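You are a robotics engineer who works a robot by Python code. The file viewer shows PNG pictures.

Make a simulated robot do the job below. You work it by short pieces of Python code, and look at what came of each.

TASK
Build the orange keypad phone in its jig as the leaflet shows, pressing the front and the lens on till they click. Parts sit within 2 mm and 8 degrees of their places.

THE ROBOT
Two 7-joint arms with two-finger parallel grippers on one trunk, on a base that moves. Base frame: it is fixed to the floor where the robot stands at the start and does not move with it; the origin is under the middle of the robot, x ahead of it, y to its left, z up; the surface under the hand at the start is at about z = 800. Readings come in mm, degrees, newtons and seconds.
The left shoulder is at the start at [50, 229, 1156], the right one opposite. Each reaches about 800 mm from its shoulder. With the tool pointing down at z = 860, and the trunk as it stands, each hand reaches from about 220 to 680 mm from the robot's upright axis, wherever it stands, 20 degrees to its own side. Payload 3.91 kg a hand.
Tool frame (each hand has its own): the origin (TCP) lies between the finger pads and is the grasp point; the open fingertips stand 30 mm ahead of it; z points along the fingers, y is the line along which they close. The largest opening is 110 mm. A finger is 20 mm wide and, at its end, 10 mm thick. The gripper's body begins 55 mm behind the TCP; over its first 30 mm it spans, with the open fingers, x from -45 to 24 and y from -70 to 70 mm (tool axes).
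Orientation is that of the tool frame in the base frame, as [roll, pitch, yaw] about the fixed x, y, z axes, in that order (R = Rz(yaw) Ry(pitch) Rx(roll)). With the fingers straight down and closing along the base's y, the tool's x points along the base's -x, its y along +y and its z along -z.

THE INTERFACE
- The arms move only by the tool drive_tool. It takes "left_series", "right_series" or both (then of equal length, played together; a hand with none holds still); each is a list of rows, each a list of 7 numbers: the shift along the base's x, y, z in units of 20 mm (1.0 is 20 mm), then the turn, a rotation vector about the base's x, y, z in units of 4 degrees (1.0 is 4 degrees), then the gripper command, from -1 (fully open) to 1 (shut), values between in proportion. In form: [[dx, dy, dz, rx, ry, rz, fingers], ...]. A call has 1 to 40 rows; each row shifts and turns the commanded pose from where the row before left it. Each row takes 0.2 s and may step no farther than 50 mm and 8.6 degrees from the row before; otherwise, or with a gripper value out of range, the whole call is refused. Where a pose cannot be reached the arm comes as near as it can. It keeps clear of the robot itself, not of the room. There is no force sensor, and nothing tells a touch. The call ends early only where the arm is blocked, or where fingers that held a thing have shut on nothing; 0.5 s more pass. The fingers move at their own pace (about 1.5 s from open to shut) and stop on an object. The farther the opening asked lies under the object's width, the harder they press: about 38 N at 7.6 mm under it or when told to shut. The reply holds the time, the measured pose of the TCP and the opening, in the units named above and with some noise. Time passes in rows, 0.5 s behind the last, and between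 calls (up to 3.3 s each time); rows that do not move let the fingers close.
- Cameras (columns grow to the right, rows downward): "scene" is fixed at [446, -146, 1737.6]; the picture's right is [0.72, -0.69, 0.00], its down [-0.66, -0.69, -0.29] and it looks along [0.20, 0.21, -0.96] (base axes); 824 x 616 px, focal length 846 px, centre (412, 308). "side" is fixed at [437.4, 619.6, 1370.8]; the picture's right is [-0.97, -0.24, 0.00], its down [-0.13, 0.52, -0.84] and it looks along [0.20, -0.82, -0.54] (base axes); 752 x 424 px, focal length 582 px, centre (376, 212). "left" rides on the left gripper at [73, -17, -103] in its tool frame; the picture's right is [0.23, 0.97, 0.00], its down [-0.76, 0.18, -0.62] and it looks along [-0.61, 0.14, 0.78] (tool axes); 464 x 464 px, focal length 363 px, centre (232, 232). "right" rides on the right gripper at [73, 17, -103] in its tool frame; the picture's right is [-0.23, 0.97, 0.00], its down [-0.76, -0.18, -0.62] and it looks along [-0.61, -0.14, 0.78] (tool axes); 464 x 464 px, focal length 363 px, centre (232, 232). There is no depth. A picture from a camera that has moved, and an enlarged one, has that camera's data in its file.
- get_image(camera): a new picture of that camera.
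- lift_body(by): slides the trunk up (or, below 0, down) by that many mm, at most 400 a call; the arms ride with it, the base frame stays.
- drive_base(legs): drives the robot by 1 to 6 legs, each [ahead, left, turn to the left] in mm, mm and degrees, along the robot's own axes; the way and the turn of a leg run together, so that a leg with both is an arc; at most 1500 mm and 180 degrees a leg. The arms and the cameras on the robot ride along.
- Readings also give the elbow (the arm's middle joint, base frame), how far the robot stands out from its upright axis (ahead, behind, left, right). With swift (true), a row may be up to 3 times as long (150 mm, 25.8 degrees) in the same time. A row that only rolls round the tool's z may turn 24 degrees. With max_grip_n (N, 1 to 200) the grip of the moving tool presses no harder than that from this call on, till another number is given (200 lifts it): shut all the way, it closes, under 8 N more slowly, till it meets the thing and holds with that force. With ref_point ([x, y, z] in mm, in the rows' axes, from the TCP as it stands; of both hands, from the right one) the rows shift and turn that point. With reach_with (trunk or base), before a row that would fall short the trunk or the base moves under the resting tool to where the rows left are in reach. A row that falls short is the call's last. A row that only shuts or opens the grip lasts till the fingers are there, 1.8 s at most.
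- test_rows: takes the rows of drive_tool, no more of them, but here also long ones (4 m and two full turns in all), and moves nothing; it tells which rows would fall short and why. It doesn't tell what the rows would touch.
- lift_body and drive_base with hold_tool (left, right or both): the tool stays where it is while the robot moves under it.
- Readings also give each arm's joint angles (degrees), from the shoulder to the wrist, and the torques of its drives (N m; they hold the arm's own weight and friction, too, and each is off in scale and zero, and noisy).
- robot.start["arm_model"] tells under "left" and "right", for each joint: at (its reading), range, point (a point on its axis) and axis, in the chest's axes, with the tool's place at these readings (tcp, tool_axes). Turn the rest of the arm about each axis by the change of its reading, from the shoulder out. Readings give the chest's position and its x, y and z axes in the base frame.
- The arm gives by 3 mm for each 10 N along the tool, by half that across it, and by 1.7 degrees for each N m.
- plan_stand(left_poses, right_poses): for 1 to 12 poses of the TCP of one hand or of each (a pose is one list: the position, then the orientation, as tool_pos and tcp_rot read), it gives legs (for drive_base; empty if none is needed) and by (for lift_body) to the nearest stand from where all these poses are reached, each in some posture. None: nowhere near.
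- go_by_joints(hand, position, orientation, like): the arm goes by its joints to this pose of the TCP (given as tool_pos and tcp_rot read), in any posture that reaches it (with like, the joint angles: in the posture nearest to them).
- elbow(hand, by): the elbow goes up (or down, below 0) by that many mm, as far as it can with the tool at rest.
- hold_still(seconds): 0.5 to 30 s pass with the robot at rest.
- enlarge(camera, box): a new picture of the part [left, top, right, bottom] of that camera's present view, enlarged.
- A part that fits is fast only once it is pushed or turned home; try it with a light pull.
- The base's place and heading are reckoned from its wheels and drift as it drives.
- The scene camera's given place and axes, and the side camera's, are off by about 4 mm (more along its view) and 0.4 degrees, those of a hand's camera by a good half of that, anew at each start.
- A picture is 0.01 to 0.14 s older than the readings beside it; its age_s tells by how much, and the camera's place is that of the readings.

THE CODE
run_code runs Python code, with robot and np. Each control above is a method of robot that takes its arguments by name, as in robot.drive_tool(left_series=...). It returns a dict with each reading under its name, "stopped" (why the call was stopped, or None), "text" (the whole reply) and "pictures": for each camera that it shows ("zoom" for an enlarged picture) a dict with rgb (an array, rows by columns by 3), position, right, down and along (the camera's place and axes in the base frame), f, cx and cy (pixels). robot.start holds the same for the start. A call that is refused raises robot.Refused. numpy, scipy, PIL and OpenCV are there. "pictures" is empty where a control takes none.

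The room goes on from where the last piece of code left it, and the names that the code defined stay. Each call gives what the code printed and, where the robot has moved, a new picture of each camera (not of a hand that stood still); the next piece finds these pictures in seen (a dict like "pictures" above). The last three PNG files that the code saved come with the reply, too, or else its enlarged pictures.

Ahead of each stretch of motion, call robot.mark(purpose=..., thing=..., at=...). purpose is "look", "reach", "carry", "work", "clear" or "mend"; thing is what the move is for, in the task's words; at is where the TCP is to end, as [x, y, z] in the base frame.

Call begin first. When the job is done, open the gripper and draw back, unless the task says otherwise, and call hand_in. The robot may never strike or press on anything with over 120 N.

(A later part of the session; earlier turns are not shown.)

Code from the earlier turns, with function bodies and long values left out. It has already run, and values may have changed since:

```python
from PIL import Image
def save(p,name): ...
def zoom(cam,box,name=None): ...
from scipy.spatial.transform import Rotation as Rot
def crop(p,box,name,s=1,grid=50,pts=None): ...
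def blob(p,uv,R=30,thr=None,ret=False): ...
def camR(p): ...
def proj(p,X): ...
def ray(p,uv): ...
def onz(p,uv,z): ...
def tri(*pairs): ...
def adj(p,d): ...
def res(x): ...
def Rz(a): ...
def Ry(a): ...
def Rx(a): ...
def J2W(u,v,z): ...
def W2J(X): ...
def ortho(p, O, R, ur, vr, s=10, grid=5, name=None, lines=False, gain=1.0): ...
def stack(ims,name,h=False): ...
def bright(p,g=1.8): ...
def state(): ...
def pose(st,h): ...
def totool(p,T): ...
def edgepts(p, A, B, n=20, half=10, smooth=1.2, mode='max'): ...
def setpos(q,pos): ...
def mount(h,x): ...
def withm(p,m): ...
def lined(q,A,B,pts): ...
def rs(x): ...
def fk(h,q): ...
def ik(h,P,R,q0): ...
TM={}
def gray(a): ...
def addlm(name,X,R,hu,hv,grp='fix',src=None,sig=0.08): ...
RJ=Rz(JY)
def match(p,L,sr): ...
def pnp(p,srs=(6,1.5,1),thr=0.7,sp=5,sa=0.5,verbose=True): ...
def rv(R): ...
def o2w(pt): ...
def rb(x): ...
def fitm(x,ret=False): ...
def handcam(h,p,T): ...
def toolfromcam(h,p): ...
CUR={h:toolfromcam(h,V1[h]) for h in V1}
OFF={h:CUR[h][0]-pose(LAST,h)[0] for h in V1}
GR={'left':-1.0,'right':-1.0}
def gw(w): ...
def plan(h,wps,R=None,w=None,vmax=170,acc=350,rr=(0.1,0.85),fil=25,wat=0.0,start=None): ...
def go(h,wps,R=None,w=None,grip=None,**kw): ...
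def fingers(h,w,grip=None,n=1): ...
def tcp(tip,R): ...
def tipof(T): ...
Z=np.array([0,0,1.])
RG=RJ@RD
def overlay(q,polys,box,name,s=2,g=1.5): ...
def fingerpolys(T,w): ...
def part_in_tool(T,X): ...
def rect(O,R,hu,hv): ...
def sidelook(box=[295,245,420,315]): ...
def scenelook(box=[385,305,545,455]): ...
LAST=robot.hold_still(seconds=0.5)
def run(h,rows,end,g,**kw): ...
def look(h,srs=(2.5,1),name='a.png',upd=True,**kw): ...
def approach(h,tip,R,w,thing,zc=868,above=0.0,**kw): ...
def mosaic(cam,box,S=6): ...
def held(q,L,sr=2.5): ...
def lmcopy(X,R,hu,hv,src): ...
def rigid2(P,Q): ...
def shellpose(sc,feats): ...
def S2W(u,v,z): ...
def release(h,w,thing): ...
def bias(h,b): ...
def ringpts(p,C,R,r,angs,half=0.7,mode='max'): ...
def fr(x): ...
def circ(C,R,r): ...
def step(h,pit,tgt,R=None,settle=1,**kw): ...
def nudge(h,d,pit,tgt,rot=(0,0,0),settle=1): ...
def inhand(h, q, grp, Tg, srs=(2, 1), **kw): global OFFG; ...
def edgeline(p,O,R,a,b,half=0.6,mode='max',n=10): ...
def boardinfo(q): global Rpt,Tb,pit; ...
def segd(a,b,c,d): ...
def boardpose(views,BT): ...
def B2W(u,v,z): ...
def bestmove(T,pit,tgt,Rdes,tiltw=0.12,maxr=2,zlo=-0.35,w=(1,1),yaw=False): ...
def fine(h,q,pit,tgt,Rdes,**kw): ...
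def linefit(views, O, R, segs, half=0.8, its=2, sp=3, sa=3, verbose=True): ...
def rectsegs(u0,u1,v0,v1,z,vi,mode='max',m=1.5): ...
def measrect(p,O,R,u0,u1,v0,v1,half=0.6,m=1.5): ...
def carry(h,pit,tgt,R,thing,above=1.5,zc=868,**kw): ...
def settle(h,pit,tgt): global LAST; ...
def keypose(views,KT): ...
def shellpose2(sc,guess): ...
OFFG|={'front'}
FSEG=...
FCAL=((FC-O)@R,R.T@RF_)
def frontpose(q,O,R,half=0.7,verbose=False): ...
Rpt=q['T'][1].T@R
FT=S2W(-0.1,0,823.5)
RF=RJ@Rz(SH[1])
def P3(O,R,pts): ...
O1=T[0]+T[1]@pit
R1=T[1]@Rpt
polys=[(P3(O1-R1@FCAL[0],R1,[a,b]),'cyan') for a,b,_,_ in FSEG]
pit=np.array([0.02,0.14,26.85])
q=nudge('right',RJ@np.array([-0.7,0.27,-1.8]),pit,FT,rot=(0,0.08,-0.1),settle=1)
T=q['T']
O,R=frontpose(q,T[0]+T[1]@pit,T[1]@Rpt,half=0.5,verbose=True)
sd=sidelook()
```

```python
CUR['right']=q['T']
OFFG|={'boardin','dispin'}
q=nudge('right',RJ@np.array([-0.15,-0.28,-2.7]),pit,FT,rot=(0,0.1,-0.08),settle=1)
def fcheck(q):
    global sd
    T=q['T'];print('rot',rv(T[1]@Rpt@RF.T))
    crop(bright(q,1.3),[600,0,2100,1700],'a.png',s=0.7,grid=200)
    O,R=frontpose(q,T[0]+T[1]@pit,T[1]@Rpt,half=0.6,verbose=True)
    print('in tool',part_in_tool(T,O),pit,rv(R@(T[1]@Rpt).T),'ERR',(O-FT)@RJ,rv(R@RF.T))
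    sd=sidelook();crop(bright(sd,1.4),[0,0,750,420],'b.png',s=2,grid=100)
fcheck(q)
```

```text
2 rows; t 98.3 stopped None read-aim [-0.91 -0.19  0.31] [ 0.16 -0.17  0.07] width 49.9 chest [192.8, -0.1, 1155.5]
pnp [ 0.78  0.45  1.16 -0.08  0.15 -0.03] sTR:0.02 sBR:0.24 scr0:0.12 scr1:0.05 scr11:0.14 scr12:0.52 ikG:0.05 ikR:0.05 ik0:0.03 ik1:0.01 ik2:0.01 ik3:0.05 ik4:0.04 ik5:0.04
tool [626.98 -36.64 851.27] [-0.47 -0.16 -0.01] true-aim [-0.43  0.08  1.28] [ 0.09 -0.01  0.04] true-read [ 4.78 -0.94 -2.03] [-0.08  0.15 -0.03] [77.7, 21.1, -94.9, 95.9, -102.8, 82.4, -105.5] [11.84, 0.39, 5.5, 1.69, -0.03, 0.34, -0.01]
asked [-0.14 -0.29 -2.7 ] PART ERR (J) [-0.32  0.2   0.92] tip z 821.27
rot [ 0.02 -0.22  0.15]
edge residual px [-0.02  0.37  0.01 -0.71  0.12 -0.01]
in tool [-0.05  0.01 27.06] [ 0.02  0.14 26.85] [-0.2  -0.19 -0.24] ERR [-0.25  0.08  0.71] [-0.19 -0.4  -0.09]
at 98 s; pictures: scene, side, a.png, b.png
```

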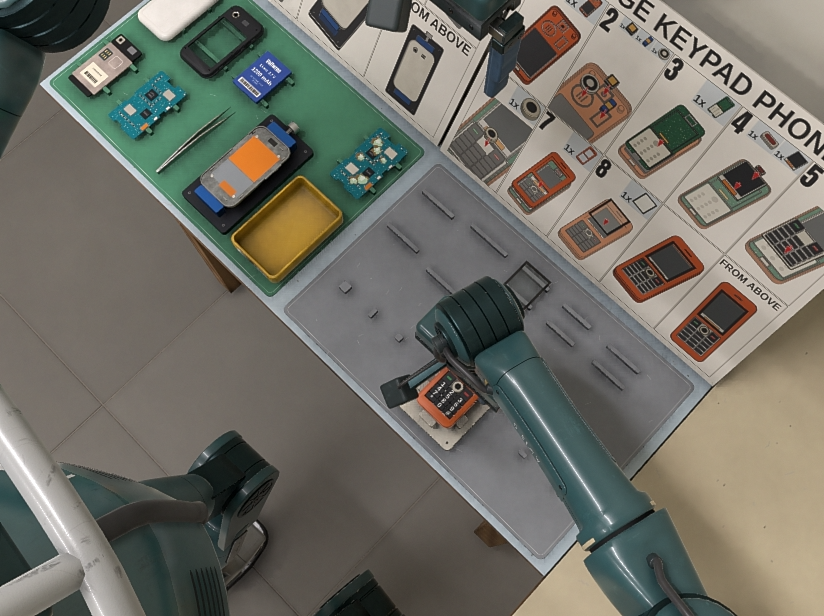

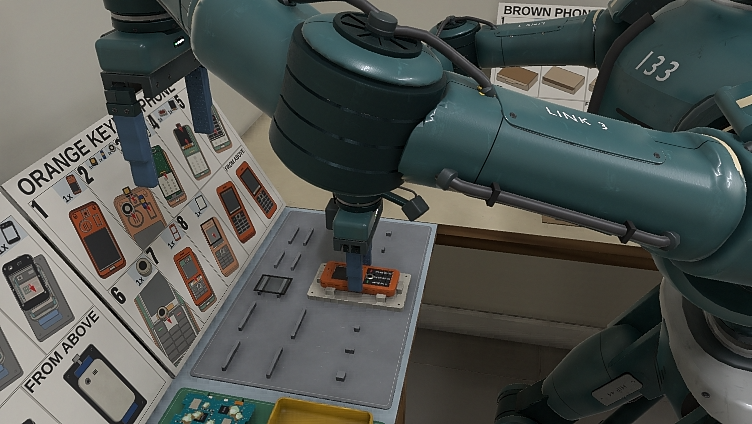

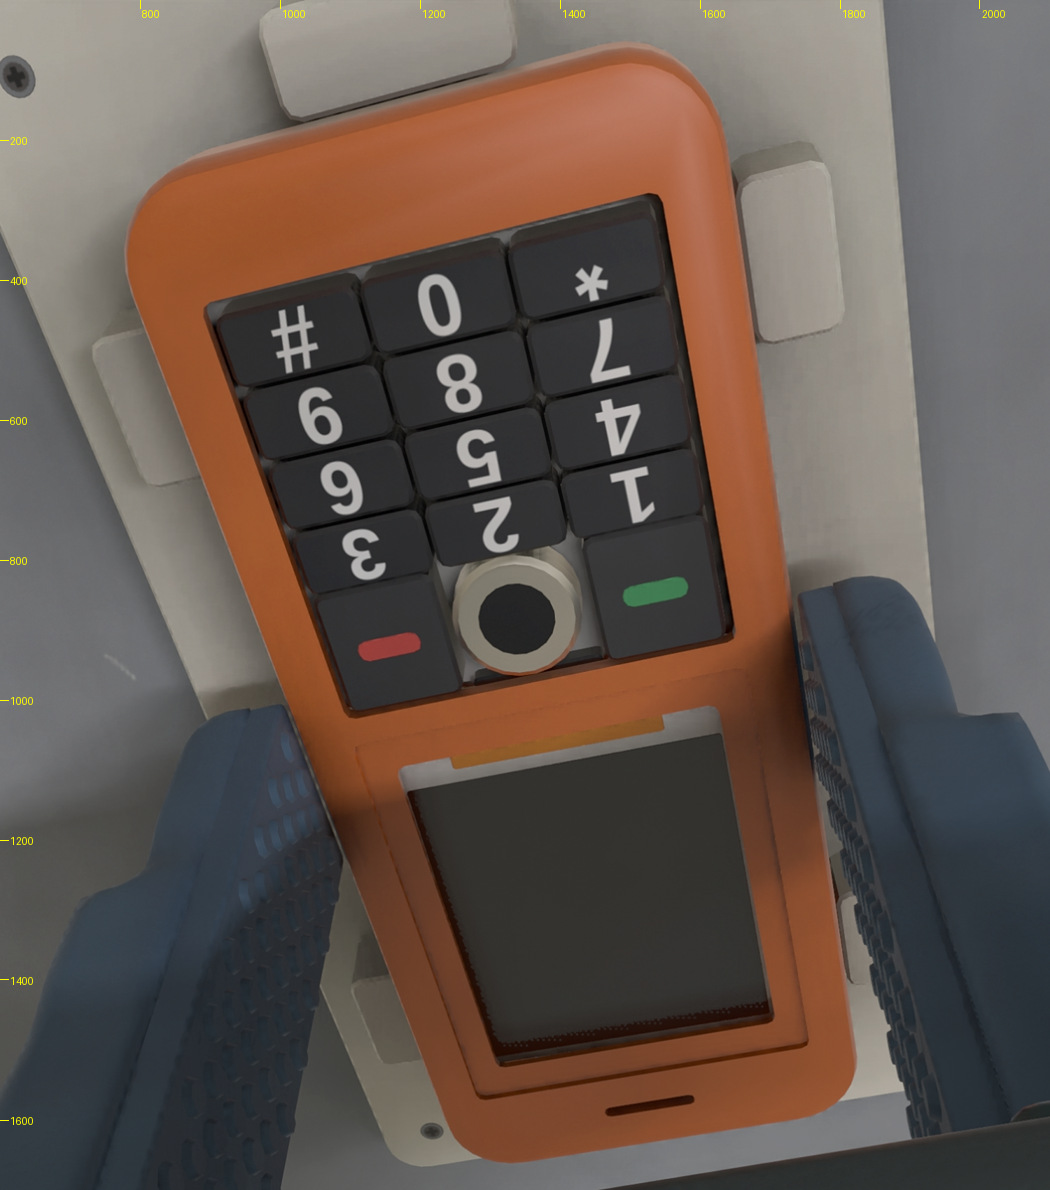

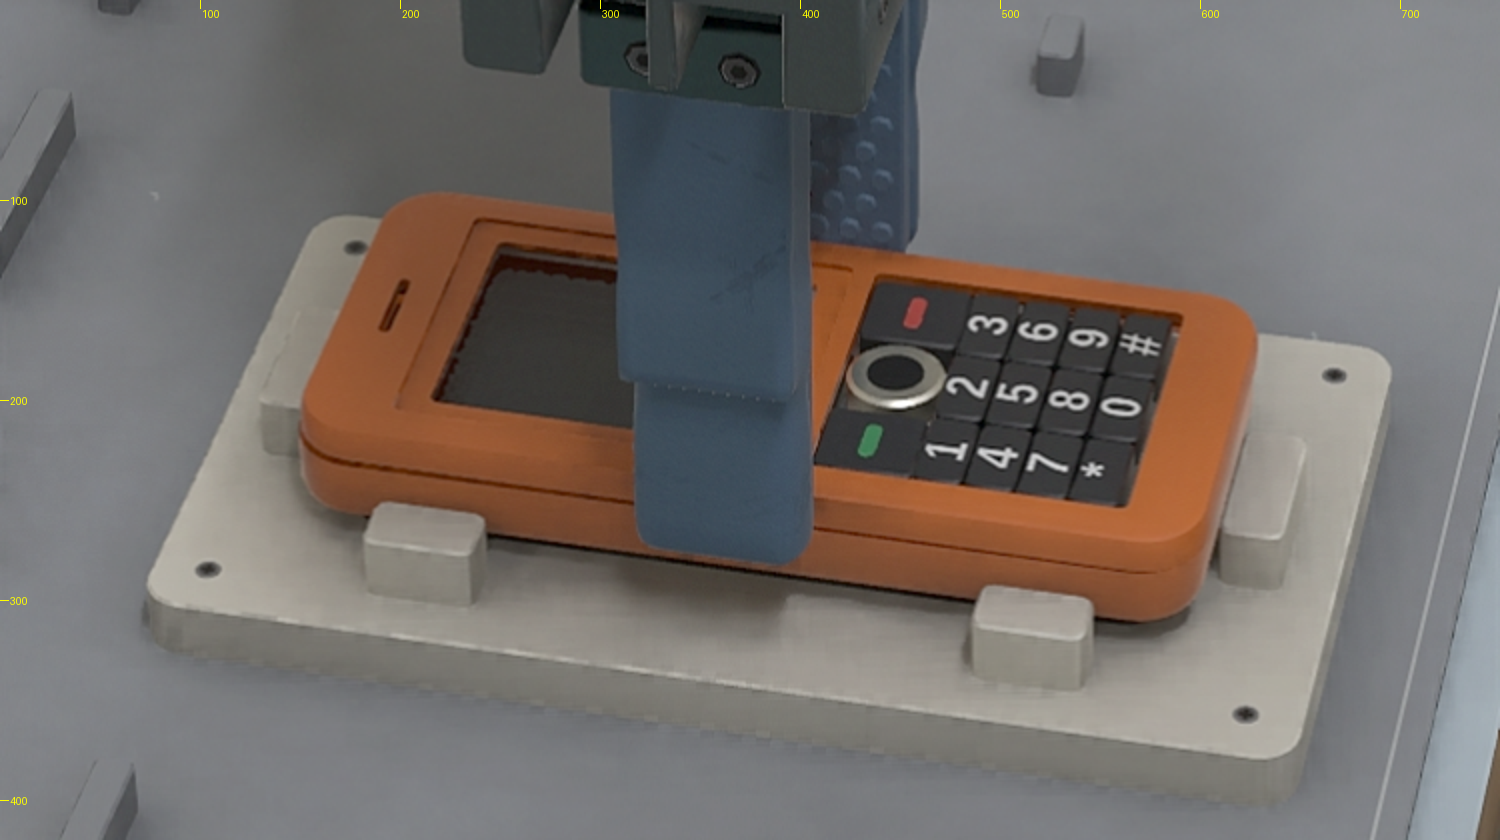

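```python
SDF0=sd;QF0=q
def press(h,dz,n=3,hold=1,**kw):
    t,R0=CUR[h];g=GR[h]
    run(h,[[0,0,float(-dz/20/n),0,0,0,g]]*n+[[0,0,0,0,0,0,g]]*hold,(t-dz*Z,R0),g,**kw)
    q=look(h,name=None,upd=False,srs=(6,2.5,1));T=q['T']
    print('cmd z',CUR[h][0][2].round(2),'true',T[0][2].round(2),'force ~',((T[0][2]-CUR[h][0][2])/0.3).round(1));return q
def look2(h,t0,name=None):
    # look with a prior near a given true position (arm gives under load)
    p=mosaic(h,[0,0,464,320]);T=pose(LAST,h)
    q=pnp(handcam(h,p,(np.array(t0),T[1])),srs=(2.5,1),sp=1.5,sa=0.3)
    t,R=toolfromcam(h,q);q['T']=(t,R)
    print('tool',t,rv(R@RG.T),'true-read',t-T[0],rv(R@T[1].T),'force~',((t-T[0])[2]+3.1)/0.3,LAST[h+'_joint torques']);return q
CUR['right']=(np.r_[q['T'][0][:2],850.0],q['T'][1])
robot.mark(purpose='work',thing='orange front',at=[float(v) for v in CUR['right'][0]-OFF['right']])
g=GR['right'];t,R0=CUR['right']
run('right',[[0,0,-0.1,0,0,0,g]]*3+[[0,0,0,0,0,0,g]],(t-6*Z,R0),g,max_grip_n=28)
q=look2('right',QF0['T'][0]-0.8*Z);fcheck(q)
```

```text
4 rows; t 99.1 stopped None read-aim [-0.18  0.24  6.7 ] [-0.03  0.04  0.03] width 49.9 chest [192.1, 0.8, 1154.1]
pnp [ 1.42 -0.12  0.62  0.05  0.4  -0.02] sTR:0.06 sBR:0.29 scr0:0.35 scr1:0.30 scr11:0.47 scr12:0.10 ikG:0.11 ikR:0.07 ik0:0.06 ik1:0.03 ik2:0.02 ik3:0.05 ik4:0.03 ik5:0.05
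tool [627.65 -36.68 850.54] [-0.44  0.28 -0.  ] true-read [ 5.15 -1.48 -3.16] [ 0.05  0.4  -0.02] force~ -0.1967611463033636 [9.23, -0.88, 3.26, 0.92, -0.25, -0.29, 0.13]
rot [0.04 0.23 0.16]
edge residual px [-0.01  0.34  0.07 -0.56  0.23 -0.01]
in tool [-0.04  0.06 27.03] [ 0.02  0.14 26.85] [-0.14 -0.07 -0.15] ERR [0.2  0.07 0.01] [-0.1   0.16  0.01]
at 99 s; pictures: scene, side, a.png, b.png
```

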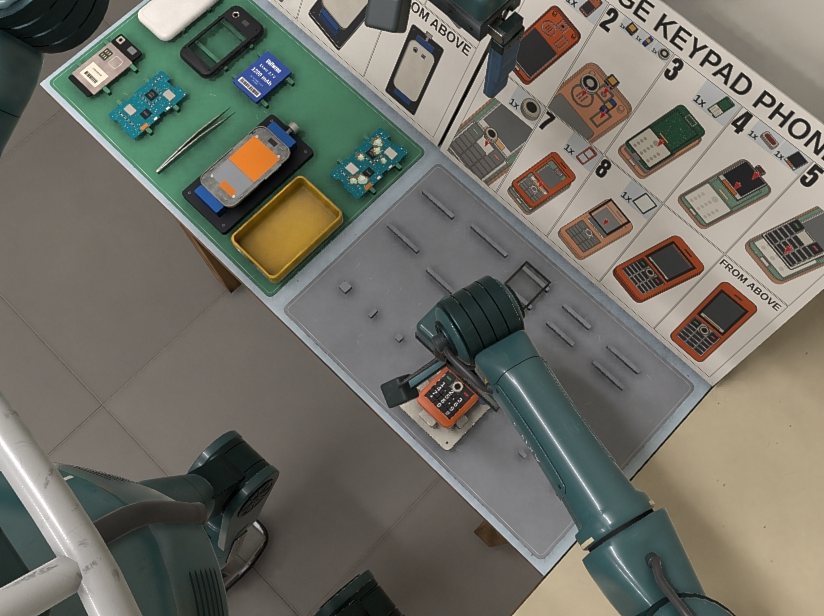

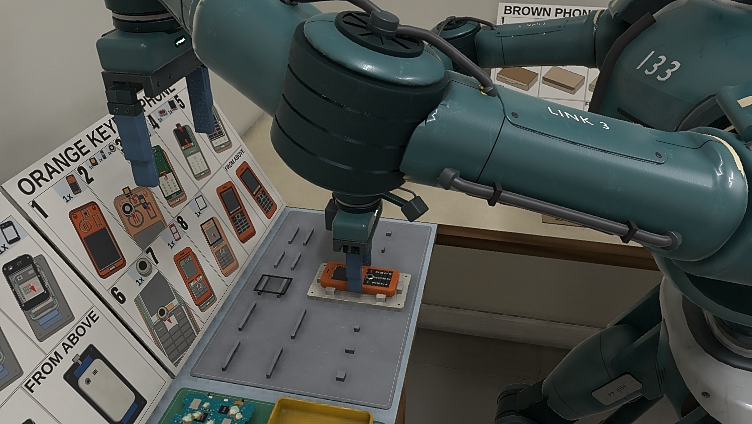

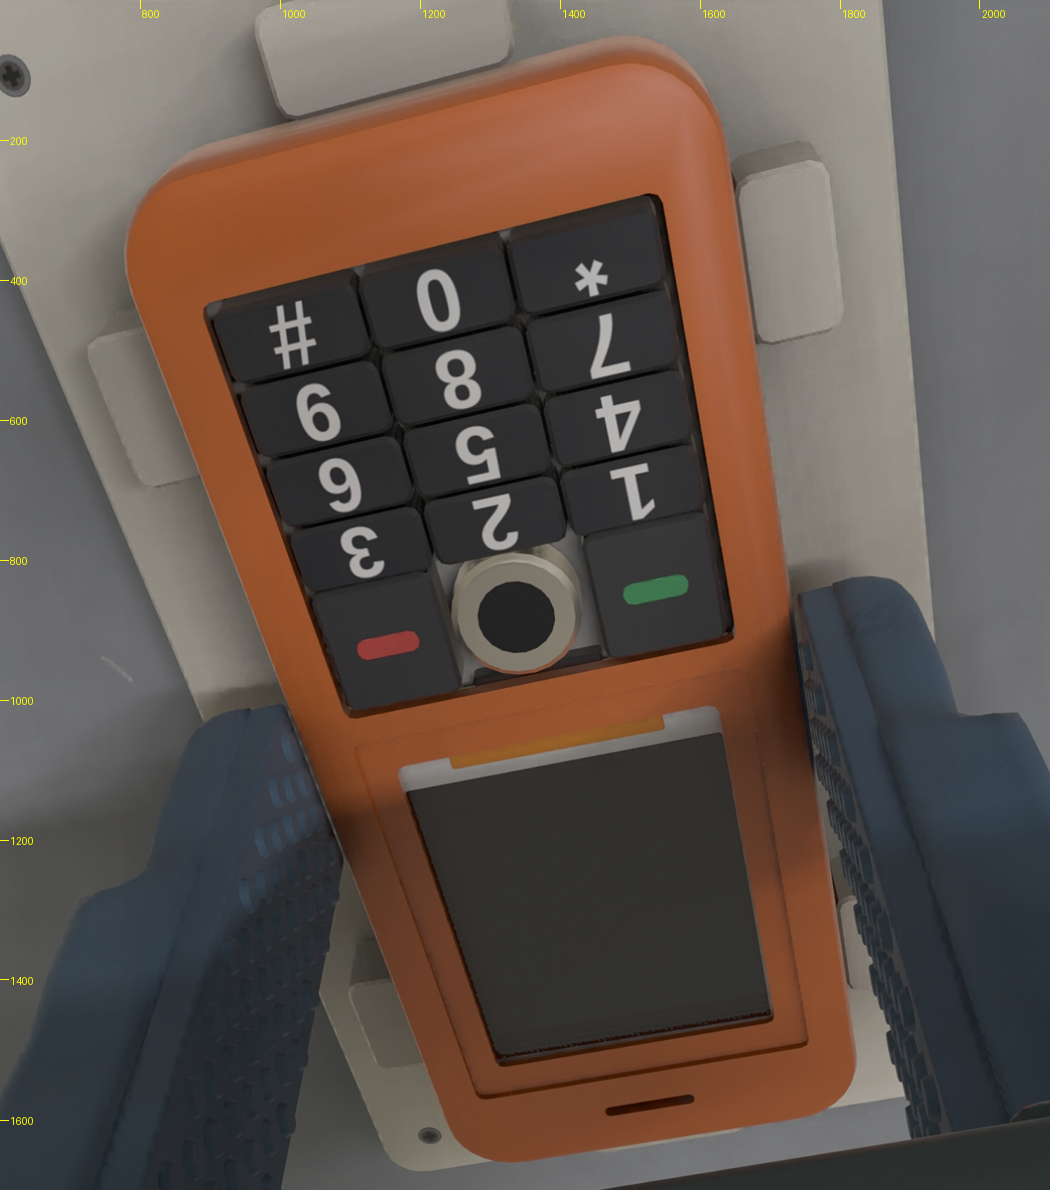

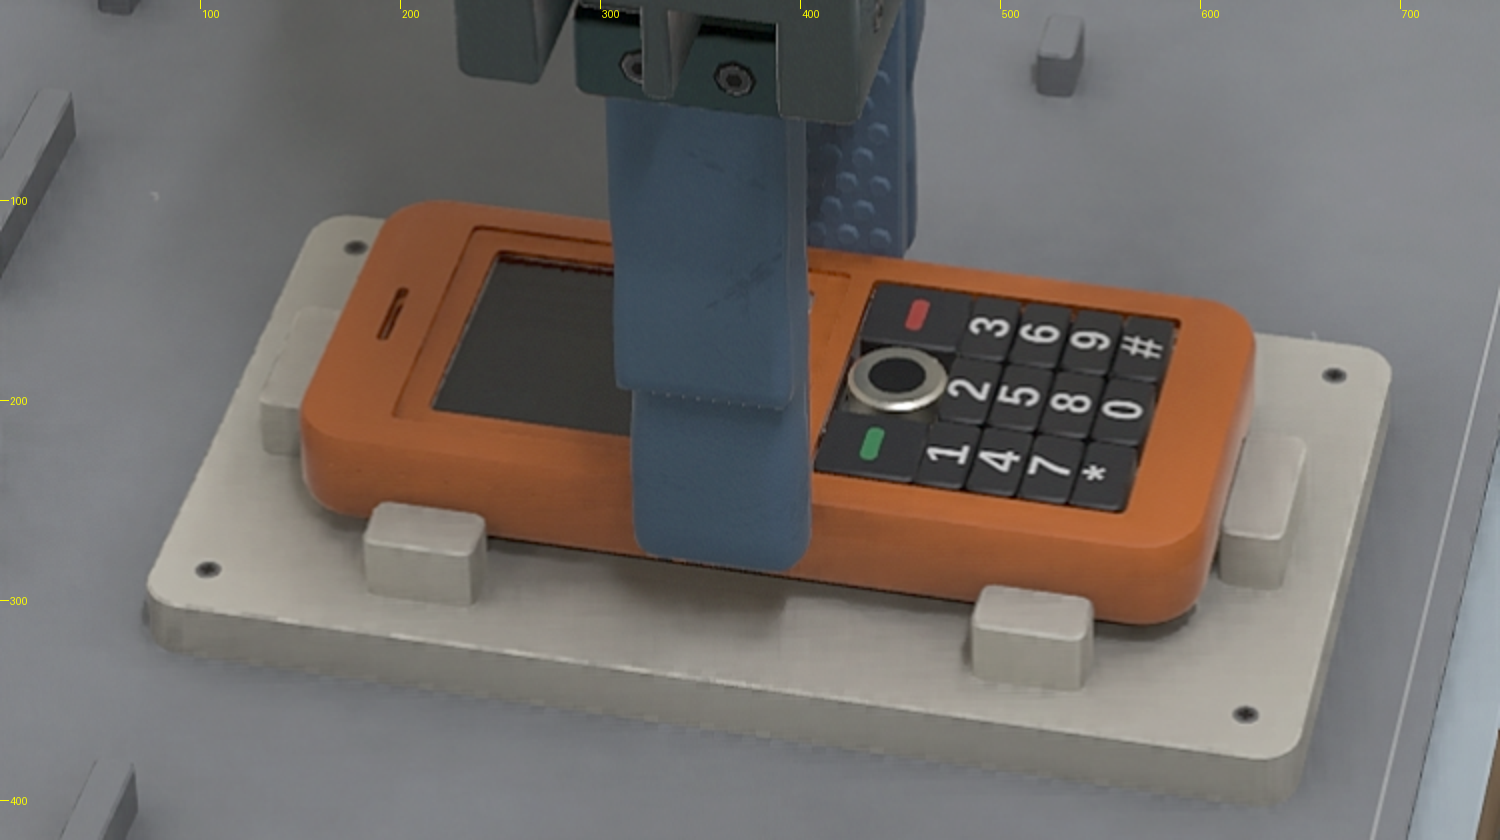

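```python
SDF1=sd;QF1=q
AM=robot.start['arm_model']['right']
print(AM if not isinstance(AM,dict) else {k:v for k,v in AM.items()})
print([k for k in LAST.keys()]);print(LAST['text'])
Image.new('RGB',(8,8)).save('a.png')
```

```text
{'at': [100.51, 50.28, -66.17, 115.24, -68.65, 115.16, -108.78], 'range': [[-66.0, 170.0], [-23.0, 147.0], [-147.0, 147.0], [2.0, 144.0], [-164.0, 164.0], [-115.0, 115.0], [-172.0, 172.0]], 'point': [[50.0, -164.6, 0.0], [50.0, -229.0, 0.0], [108.4, -300.5, 10.8], [257.1, -455.8, 46.6], [301.7, -382.4, 94.1], [361.1, -207.7, 180.9], [361.2, -207.6, 125.9]], 'axis': [[0.0, -1.0, 0.0], [0.1824, 0.0, -0.9832], [0.6283, -0.7692, 0.1166], [-0.4724, -0.2582, 0.8427], [0.2912, 0.8567, 0.4257], [-0.9468, 0.3219, -0.0002], [0.0003, 0.0004, -1.0]], 'slides': [False, False, False, False, False, False, False], 'tcp': [361.2, -207.6, -9.1], 'tool_axes': [[-1.0, 0.0, -0.0003], [0.0, 1.0, 0.0004], [0.0003, 0.0004, -1.0]]}
['stopped', 'text', 't', 'left_tool_pos', 'left_tcp_rot', 'left_width', 'left_joint angles', 'left_joint torques', 'left_elbow', 'right_tool_pos', 'right_tcp_rot', 'right_width', 'right_joint angles', 'right_joint torques', 'right_elbow', "right joints allow a turn about the tool's z of", 'trunk travel left (down, up)', 'robot x, y, heading', 'stands out', 'chest position', 'chest axes', 'pictures']
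t: 99.1
left_tool_pos: [759.8, 152.3, 1132.0]
left_tcp_rot: [-180.0, 0.0, -177.8]
left_width: 109.9
left_joint angles: [108.3, 20.4, -90.9, 58.7, -77.9, 103.6, -138.6]
left_joint torques: [16.59, -0.03, 5.23, -0.4, 0.0, -0.06, -0.01]
left_elbow: [523.0, 318.9, 1250.5]
right_tool_pos: [622.5, -35.2, 853.7]
right_tcp_rot: [-179.5, 0.1, -177.9]
right_width: 49.9
right_joint angles: [77.6, 20.8, -94.9, 95.3, -102.7, 82.5, -105.8]
right_joint torques: [9.23, -0.88, 3.26, 0.92, -0.25, -0.29, 0.13]
right_elbow: [530.8, -315.8, 1089.5]
right joints allow a turn about the tool's z of: [300.0, -60.0]
trunk travel left (down, up): [-376.0, 127.0]
robot x, y, heading: [192.1, 4.3, 0.3]
stands out: [616.0, 295.0, 381.0, 378.0]
chest position: [192.1, 0.8, 1154.1]
chest axes: [[1.0, 0.0061, 0.0011], [-0.0061, 1.0, 0.0001], [-0.0011, -0.0001, 1.0]]
at 99 s; pictures: a.png
```

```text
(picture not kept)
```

```python
def jac(ang):
    pts=[np.array(p,float) for p in AM['point']];ax=[np.array(a,float) for a in AM['axis']];t=np.array(AM['tcp'],float)
    for i in range(7):
        R=Rot.from_rotvec(ax[i]/np.linalg.norm(ax[i])*(ang[i]-AM['at'][i]),degrees=True).as_matrix()
        for j in range(i+1,7): pts[j]=pts[i]+R@(pts[j]-pts[i]);ax[j]=R@ax[j]
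        t=pts[i]+R@(t-pts[i])
    return np.array([np.cross(ax[i],t-30*Z-pts[i])/1000 for i in range(7)]),t
J,t=jac(LAST['right_joint angles']);print(J,t+LAST['chest position'])
TQ0=np.mean([[13.35,-1.06,7.18,1.53,-0.1,0.19,0.11],[13.07,0.0,7.17,1.63,-0.12,0.14,0.08],[13.6,-0.09,6.74,1.44,-0.16,0.08,0.07]],0)
def force(tq,ang,tq0):
    J,_=jac(ang);w=1/np.array([.4,.4,.25,.15,.1,.1,.1]);return -np.linalg.lstsq(J*w[:,None],(np.array(tq)-tq0)*w,rcond=None)[0]
print(force(LAST['right_joint torques'],LAST['right_joint angles'],TQ0),force([11.84,0.39,5.5,1.69,-0.03,0.34,-0.01],LAST['right_joint angles'],TQ0))
r=robot.get_image(camera='right');print(r['text'][:900])
Image.new('RGB',(8,8)).save('a.png')
```

```text
[[ 0.33  0.    0.38]
 [ 0.18 -0.44 -0.04]
 [ 0.16  0.23  0.31]
 [-0.29  0.15  0.06]
 [-0.21  0.05 -0.  ]
 [-0.05 -0.21  0.  ]
 [ 0.    0.   -0.  ]] [623.07 -38.94 852.33]
[-0.7  -1.74 12.79] [1.07 0.91 3.32]
taken
at 99 s; pictures: a.png
```

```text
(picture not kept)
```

```python
g=GR['right'];t,R0=CUR['right'];print(t)
robot.mark(purpose='work',thing='orange front',at=[float(v) for v in t+8.5*Z-OFF['right']])
zr=lambda d:[0,0,float(d/20),0,0,0,g]
run('right',[zr(-1.5),zr(-1.5),zr(0),zr(0),zr(4),zr(4),zr(2.3),zr(1.2),zr(0)],(t+8.5*Z,R0),g)
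OFFG|={'keyin'}
print({k:L['grp'] for k,L in TM.items() if L['grp'] not in OFFG})
q=look('right',name=None,upd=False);fcheck(q)
```

```text
[626.98 -36.64 844.  ]
9 rows; t 101.1 stopped None read-aim [ 0.62 -1.46 -0.3 ] [-0.24  0.23  0.03] width 49.9 chest [192.4, 0.3, 1153.4]
{'sTL': 'fix', 'sTR': 'fix', 'sBL': 'fix', 'sBR': 'fix', 'scr0': 'fix', 'scr1': 'fix', 'scr2': 'fix', 'scr3': 'fix', 'scr4': 'fix', 'scr5': 'fix', 'scr6': 'fix', 'scr7': 'fix', 'scr8': 'fix', 'scr9': 'fix', 'scr10': 'fix', 'scr11': 'fix', 'scr12': 'fix', 'scr13': 'fix', 'scr14': 'fix', 'scr15': 'fix', 'scr16': 'fix', 'scr17': 'fix', 'scr18': 'fix', 'scr19': 'fix', 'scr20': 'fix', 'scr21': 'fix', 'scr22': 'fix', 'scr23': 'fix', 'L0': 'leaf', 'L1': 'leaf', 'L2': 'leaf', 'L3': 'leaf', 'L4': 'leaf', 'L5': 'leaf', 'L6': 'leaf', 'L7': 'leaf', 'L8': 'leaf', 'L9': 'leaf', 'L10': 'leaf', 'L11': 'leaf', 'L12': 'leaf', 'L13': 'leaf', 'L14': 'leaf', 'L15': 'leaf', 'L16': 'leaf', 'L17': 'leaf', 'L18': 'leaf', 'L19': 'leaf', 'L20': 'leaf', 'L21': 'leaf', 'L22': 'leaf', 'L23': 'leaf', 'L24': 'leaf', 'L25': 'leaf', 'L26': 'leaf', 'L27': 'leaf', 'L28': 'leaf', 'L29': 'leaf', 'L30': 'leaf', 'L31': 'leaf', 'L32': 'leaf', 'L33': 'leaf', 'L34': 'leaf', 'L35': 'leaf', 'L36': 'leaf', 'L37': 'leaf', 'L38': 'leaf', 'L39': 'leaf', 'L40': 'leaf', 'L41': 'leaf', 'L42': 'leaf', 'L43': 'leaf', 'L44': 'leaf', 'L45': 'leaf', 'L46': 'leaf', 'L47': 'leaf', 'L48': 'leaf', 'L49': 'leaf', 'L50': 'leaf', 'L51': 'leaf', 'L52': 'leaf', 'L53': 'leaf', 'L54': 'leaf', 'L55': 'leaf', 'L56': 'leaf', 'L57': 'leaf', 'L58': 'leaf', 'L59': 'leaf', 'L60': 'leaf', 'L61': 'leaf', 'L62': 'leaf', 'L63': 'leaf', 'L64': 'leaf', 'L65': 'leaf', 'L66': 'leaf', 'L67': 'leaf', 'L68': 'leaf', 'L69': 'leaf', 'L70': 'leaf', 'L71': 'leaf', 'L72': 'leaf', 'L73':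 'leaf', 'L74': 'leaf', 'L75': 'leaf', 'L76': 'leaf', 'L77': 'leaf', 'L78': 'leaf', 'L79': 'leaf', 'L80': 'leaf', 'L81': 'leaf', 'L82': 'leaf', 'L83': 'leaf', 'L84': 'leaf', 'L85': 'leaf', 'L86': 'leaf', 'L87': 'leaf', 'L88': 'leaf', 'L89': 'leaf', 'L90': 'leaf', 'L91': 'leaf', 'L92': 'leaf', 'L93': 'leaf', 'L94': 'leaf', 'L95': 'leaf', 'L96': 'leaf', 'L97': 'leaf', 'L98': 'leaf', 'L99': 'leaf', 'L100': 'leaf', 'L101': 'leaf', 'L102': 'leaf', 'L103': 'leaf', 'L104': 'leaf', 'L105': 'leaf', 'L106': 'leaf', 'L107': 'leaf', 'L108': 'leaf', 'L109': 'leaf'}
pnp [-0.53  1.33 -0.43 -0.    0.01  0.06] sTR:0.04 sBR:0.09 scr0:0.06 scr1:0.07 scr11:0.20 scr12:0.51
tool [627.07 -36.71 851.76] [-0.71  0.08  0.08] true-aim [ 0.08 -0.07 -0.74] [-0.24  0.24  0.09] true-read [ 3.77  0.19 -3.44] [-0.    0.01  0.06] [77.8, 20.7, -94.8, 95.5, -102.4, 82.9, -105.6] [14.02, -0.6, 6.95, 2.06, -0.03, 0.26, 0.08]
rot [-0.22  0.03  0.24]
edge residual px [ 0.02  0.25  0.01 -1.01  0.08  0.  ]
in tool [-0.04  0.09 26.9 ] [ 0.02  0.14 26.85] [ 0.29 -0.01 -0.07] ERR [-0.3  -0.03  1.35] [0.07 0.02 0.17]
at 101 s; pictures: scene, side, a.png, b.png
```

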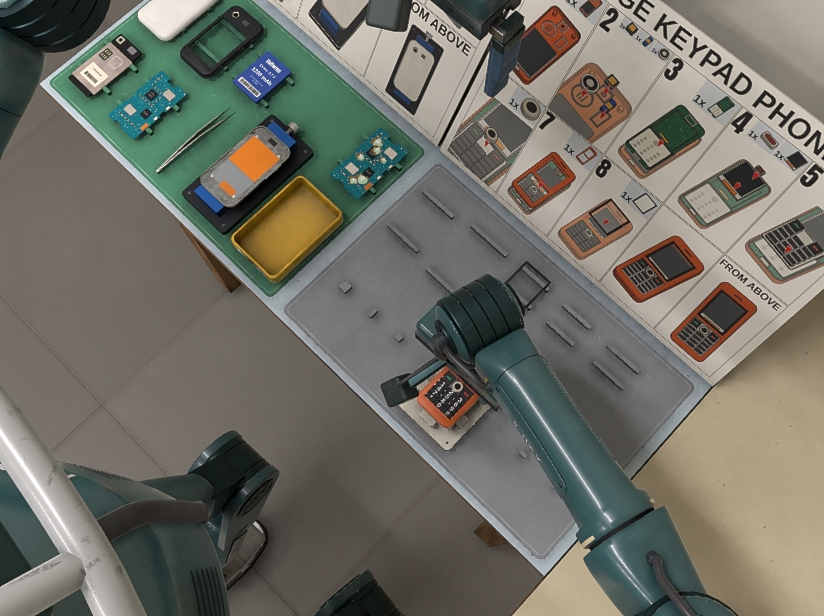

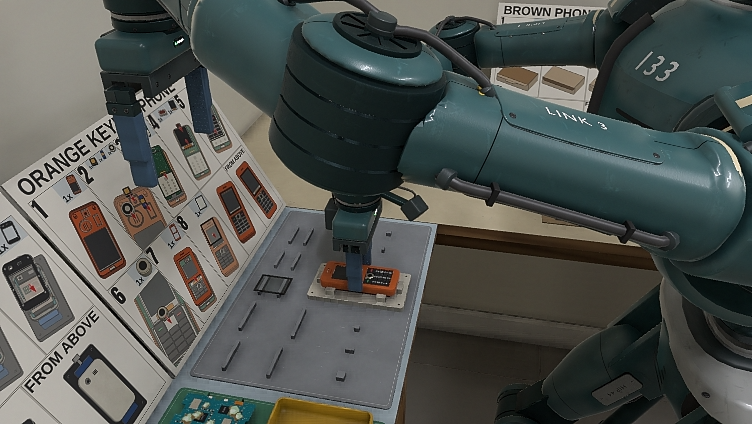

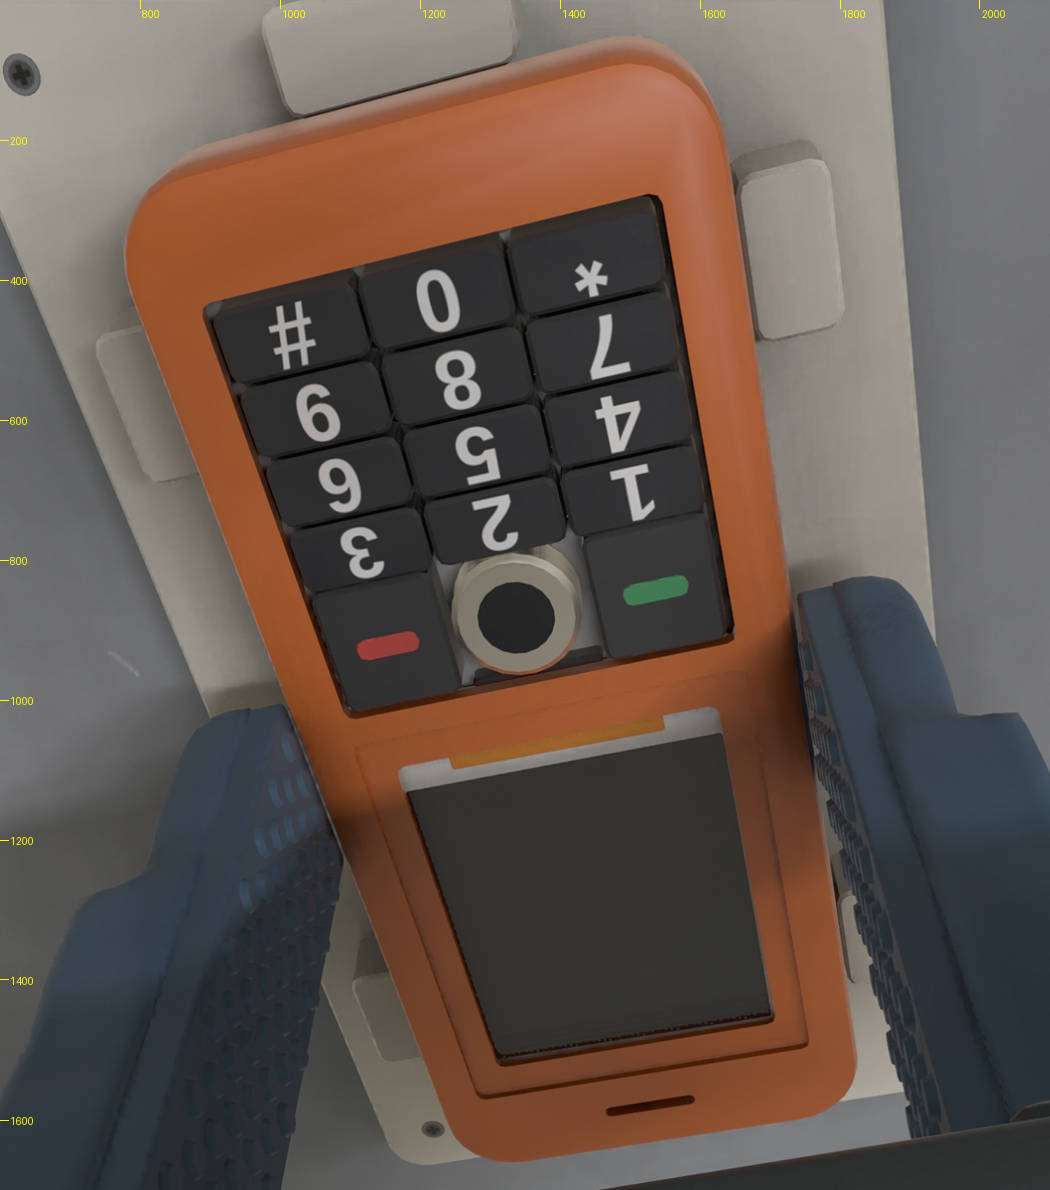

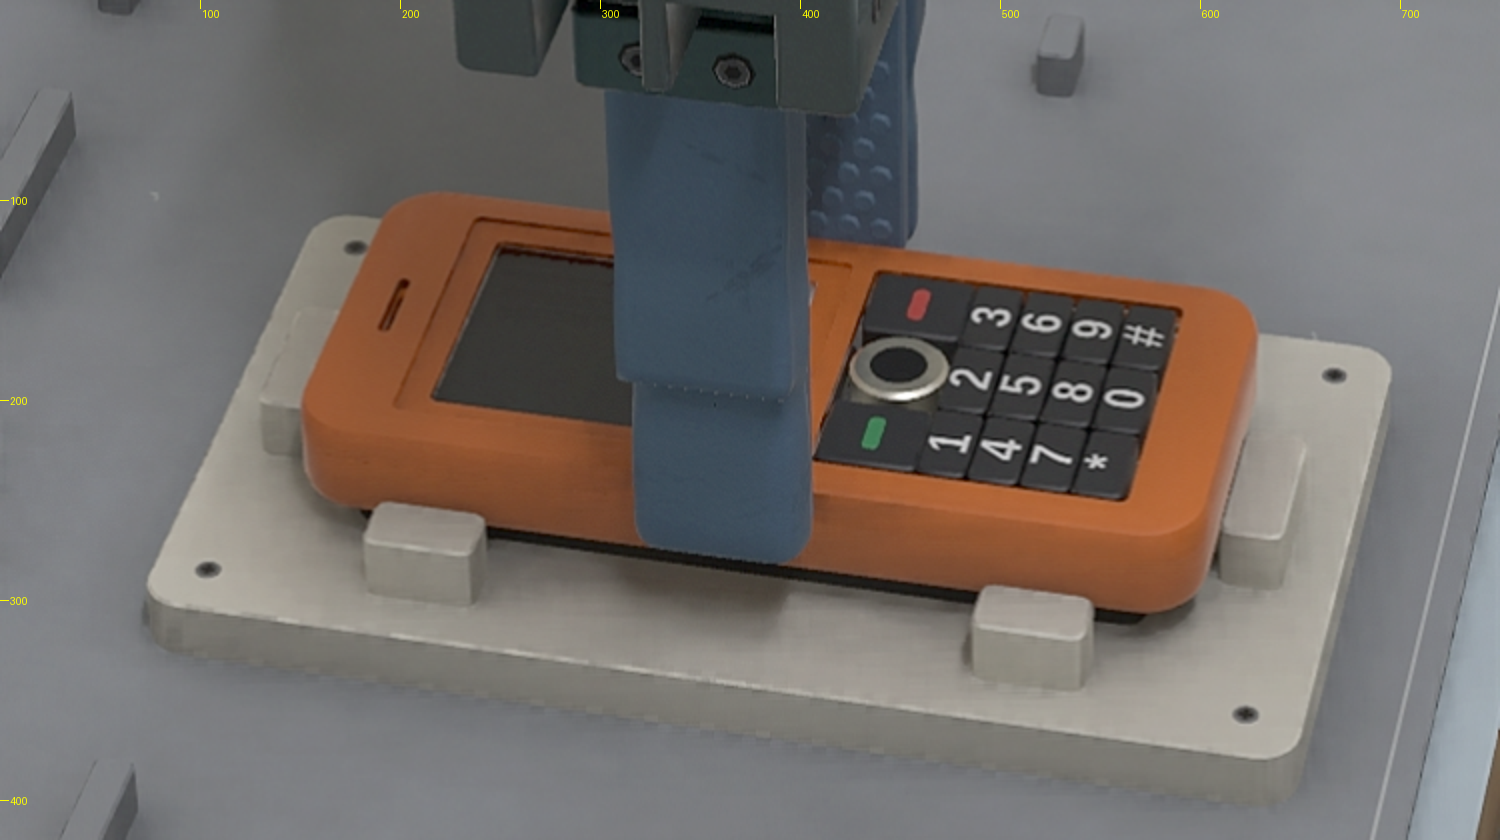

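```python
CUR['right']=q['T'];t,R0=CUR['right'];g=GR['right']
d=RJ@np.array([0.15,0,-1.7])
robot.mark(purpose='carry',thing='orange keypad phone',at=[float(v) for v in t+d-OFF['right']])
run('right',[[float(v) for v in d/20]+[0,0,0,g],[0,0,0,0,0,0,g]],(t+d,R0),g)
q=release('right',58,'orange front')
T=q['T']
O,R=frontpose(q,FT,RF,half=0.8,verbose=True);print('ERR',(O-FT)@RJ,rv(R@RF.T))
crop(bright(q,1.3),[600,0,2100,1700],'a.png',s=0.7,grid=200)
sd=sidelook();crop(bright(sd,1.4),[0,0,750,420],'b.png',s=2,grid=100)
```

```text
2 rows; t 101.6 stopped None read-aim [ 1.38 -0.    1.34] [ 0.   -0.01 -0.06] width 49.9 chest [192.4, 0.3, 1153.4]
1 rows; t 102.2 stopped None read-aim [1.38 0.1  1.34] [ 0.   -0.01 -0.06] width 57.9 chest [192.4, 0.3, 1153.4]
pnp [-1.36 -0.06 -0.34 -0.02  0.04  0.03] sTL:0.03 sTR:0.04 sBR:0.08 scr0:0.03 scr1:0.03 scr11:0.25 scr12:0.78
tool [627.18 -36.66 851.01] [-0.72  0.11  0.05] true-aim [-0.04  0.04  0.96] [-0.01  0.03 -0.03] true-read [ 2.88 -1.26 -3.39] [-0.02  0.04  0.03] [77.8, 20.7, -94.9, 95.4, -102.5, 82.8, -105.7] [13.86, -0.84, 6.64, 1.92, -0.06, 0.05, 0.04]
edge residual px [ 0.02  0.27  0.03 -0.66  0.07 -0.02]
ERR [-0.26 -0.05  0.04] [ 0.04 -0.18  0.08]
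at 102 s; pictures: scene, right, side, a.png, b.png
```

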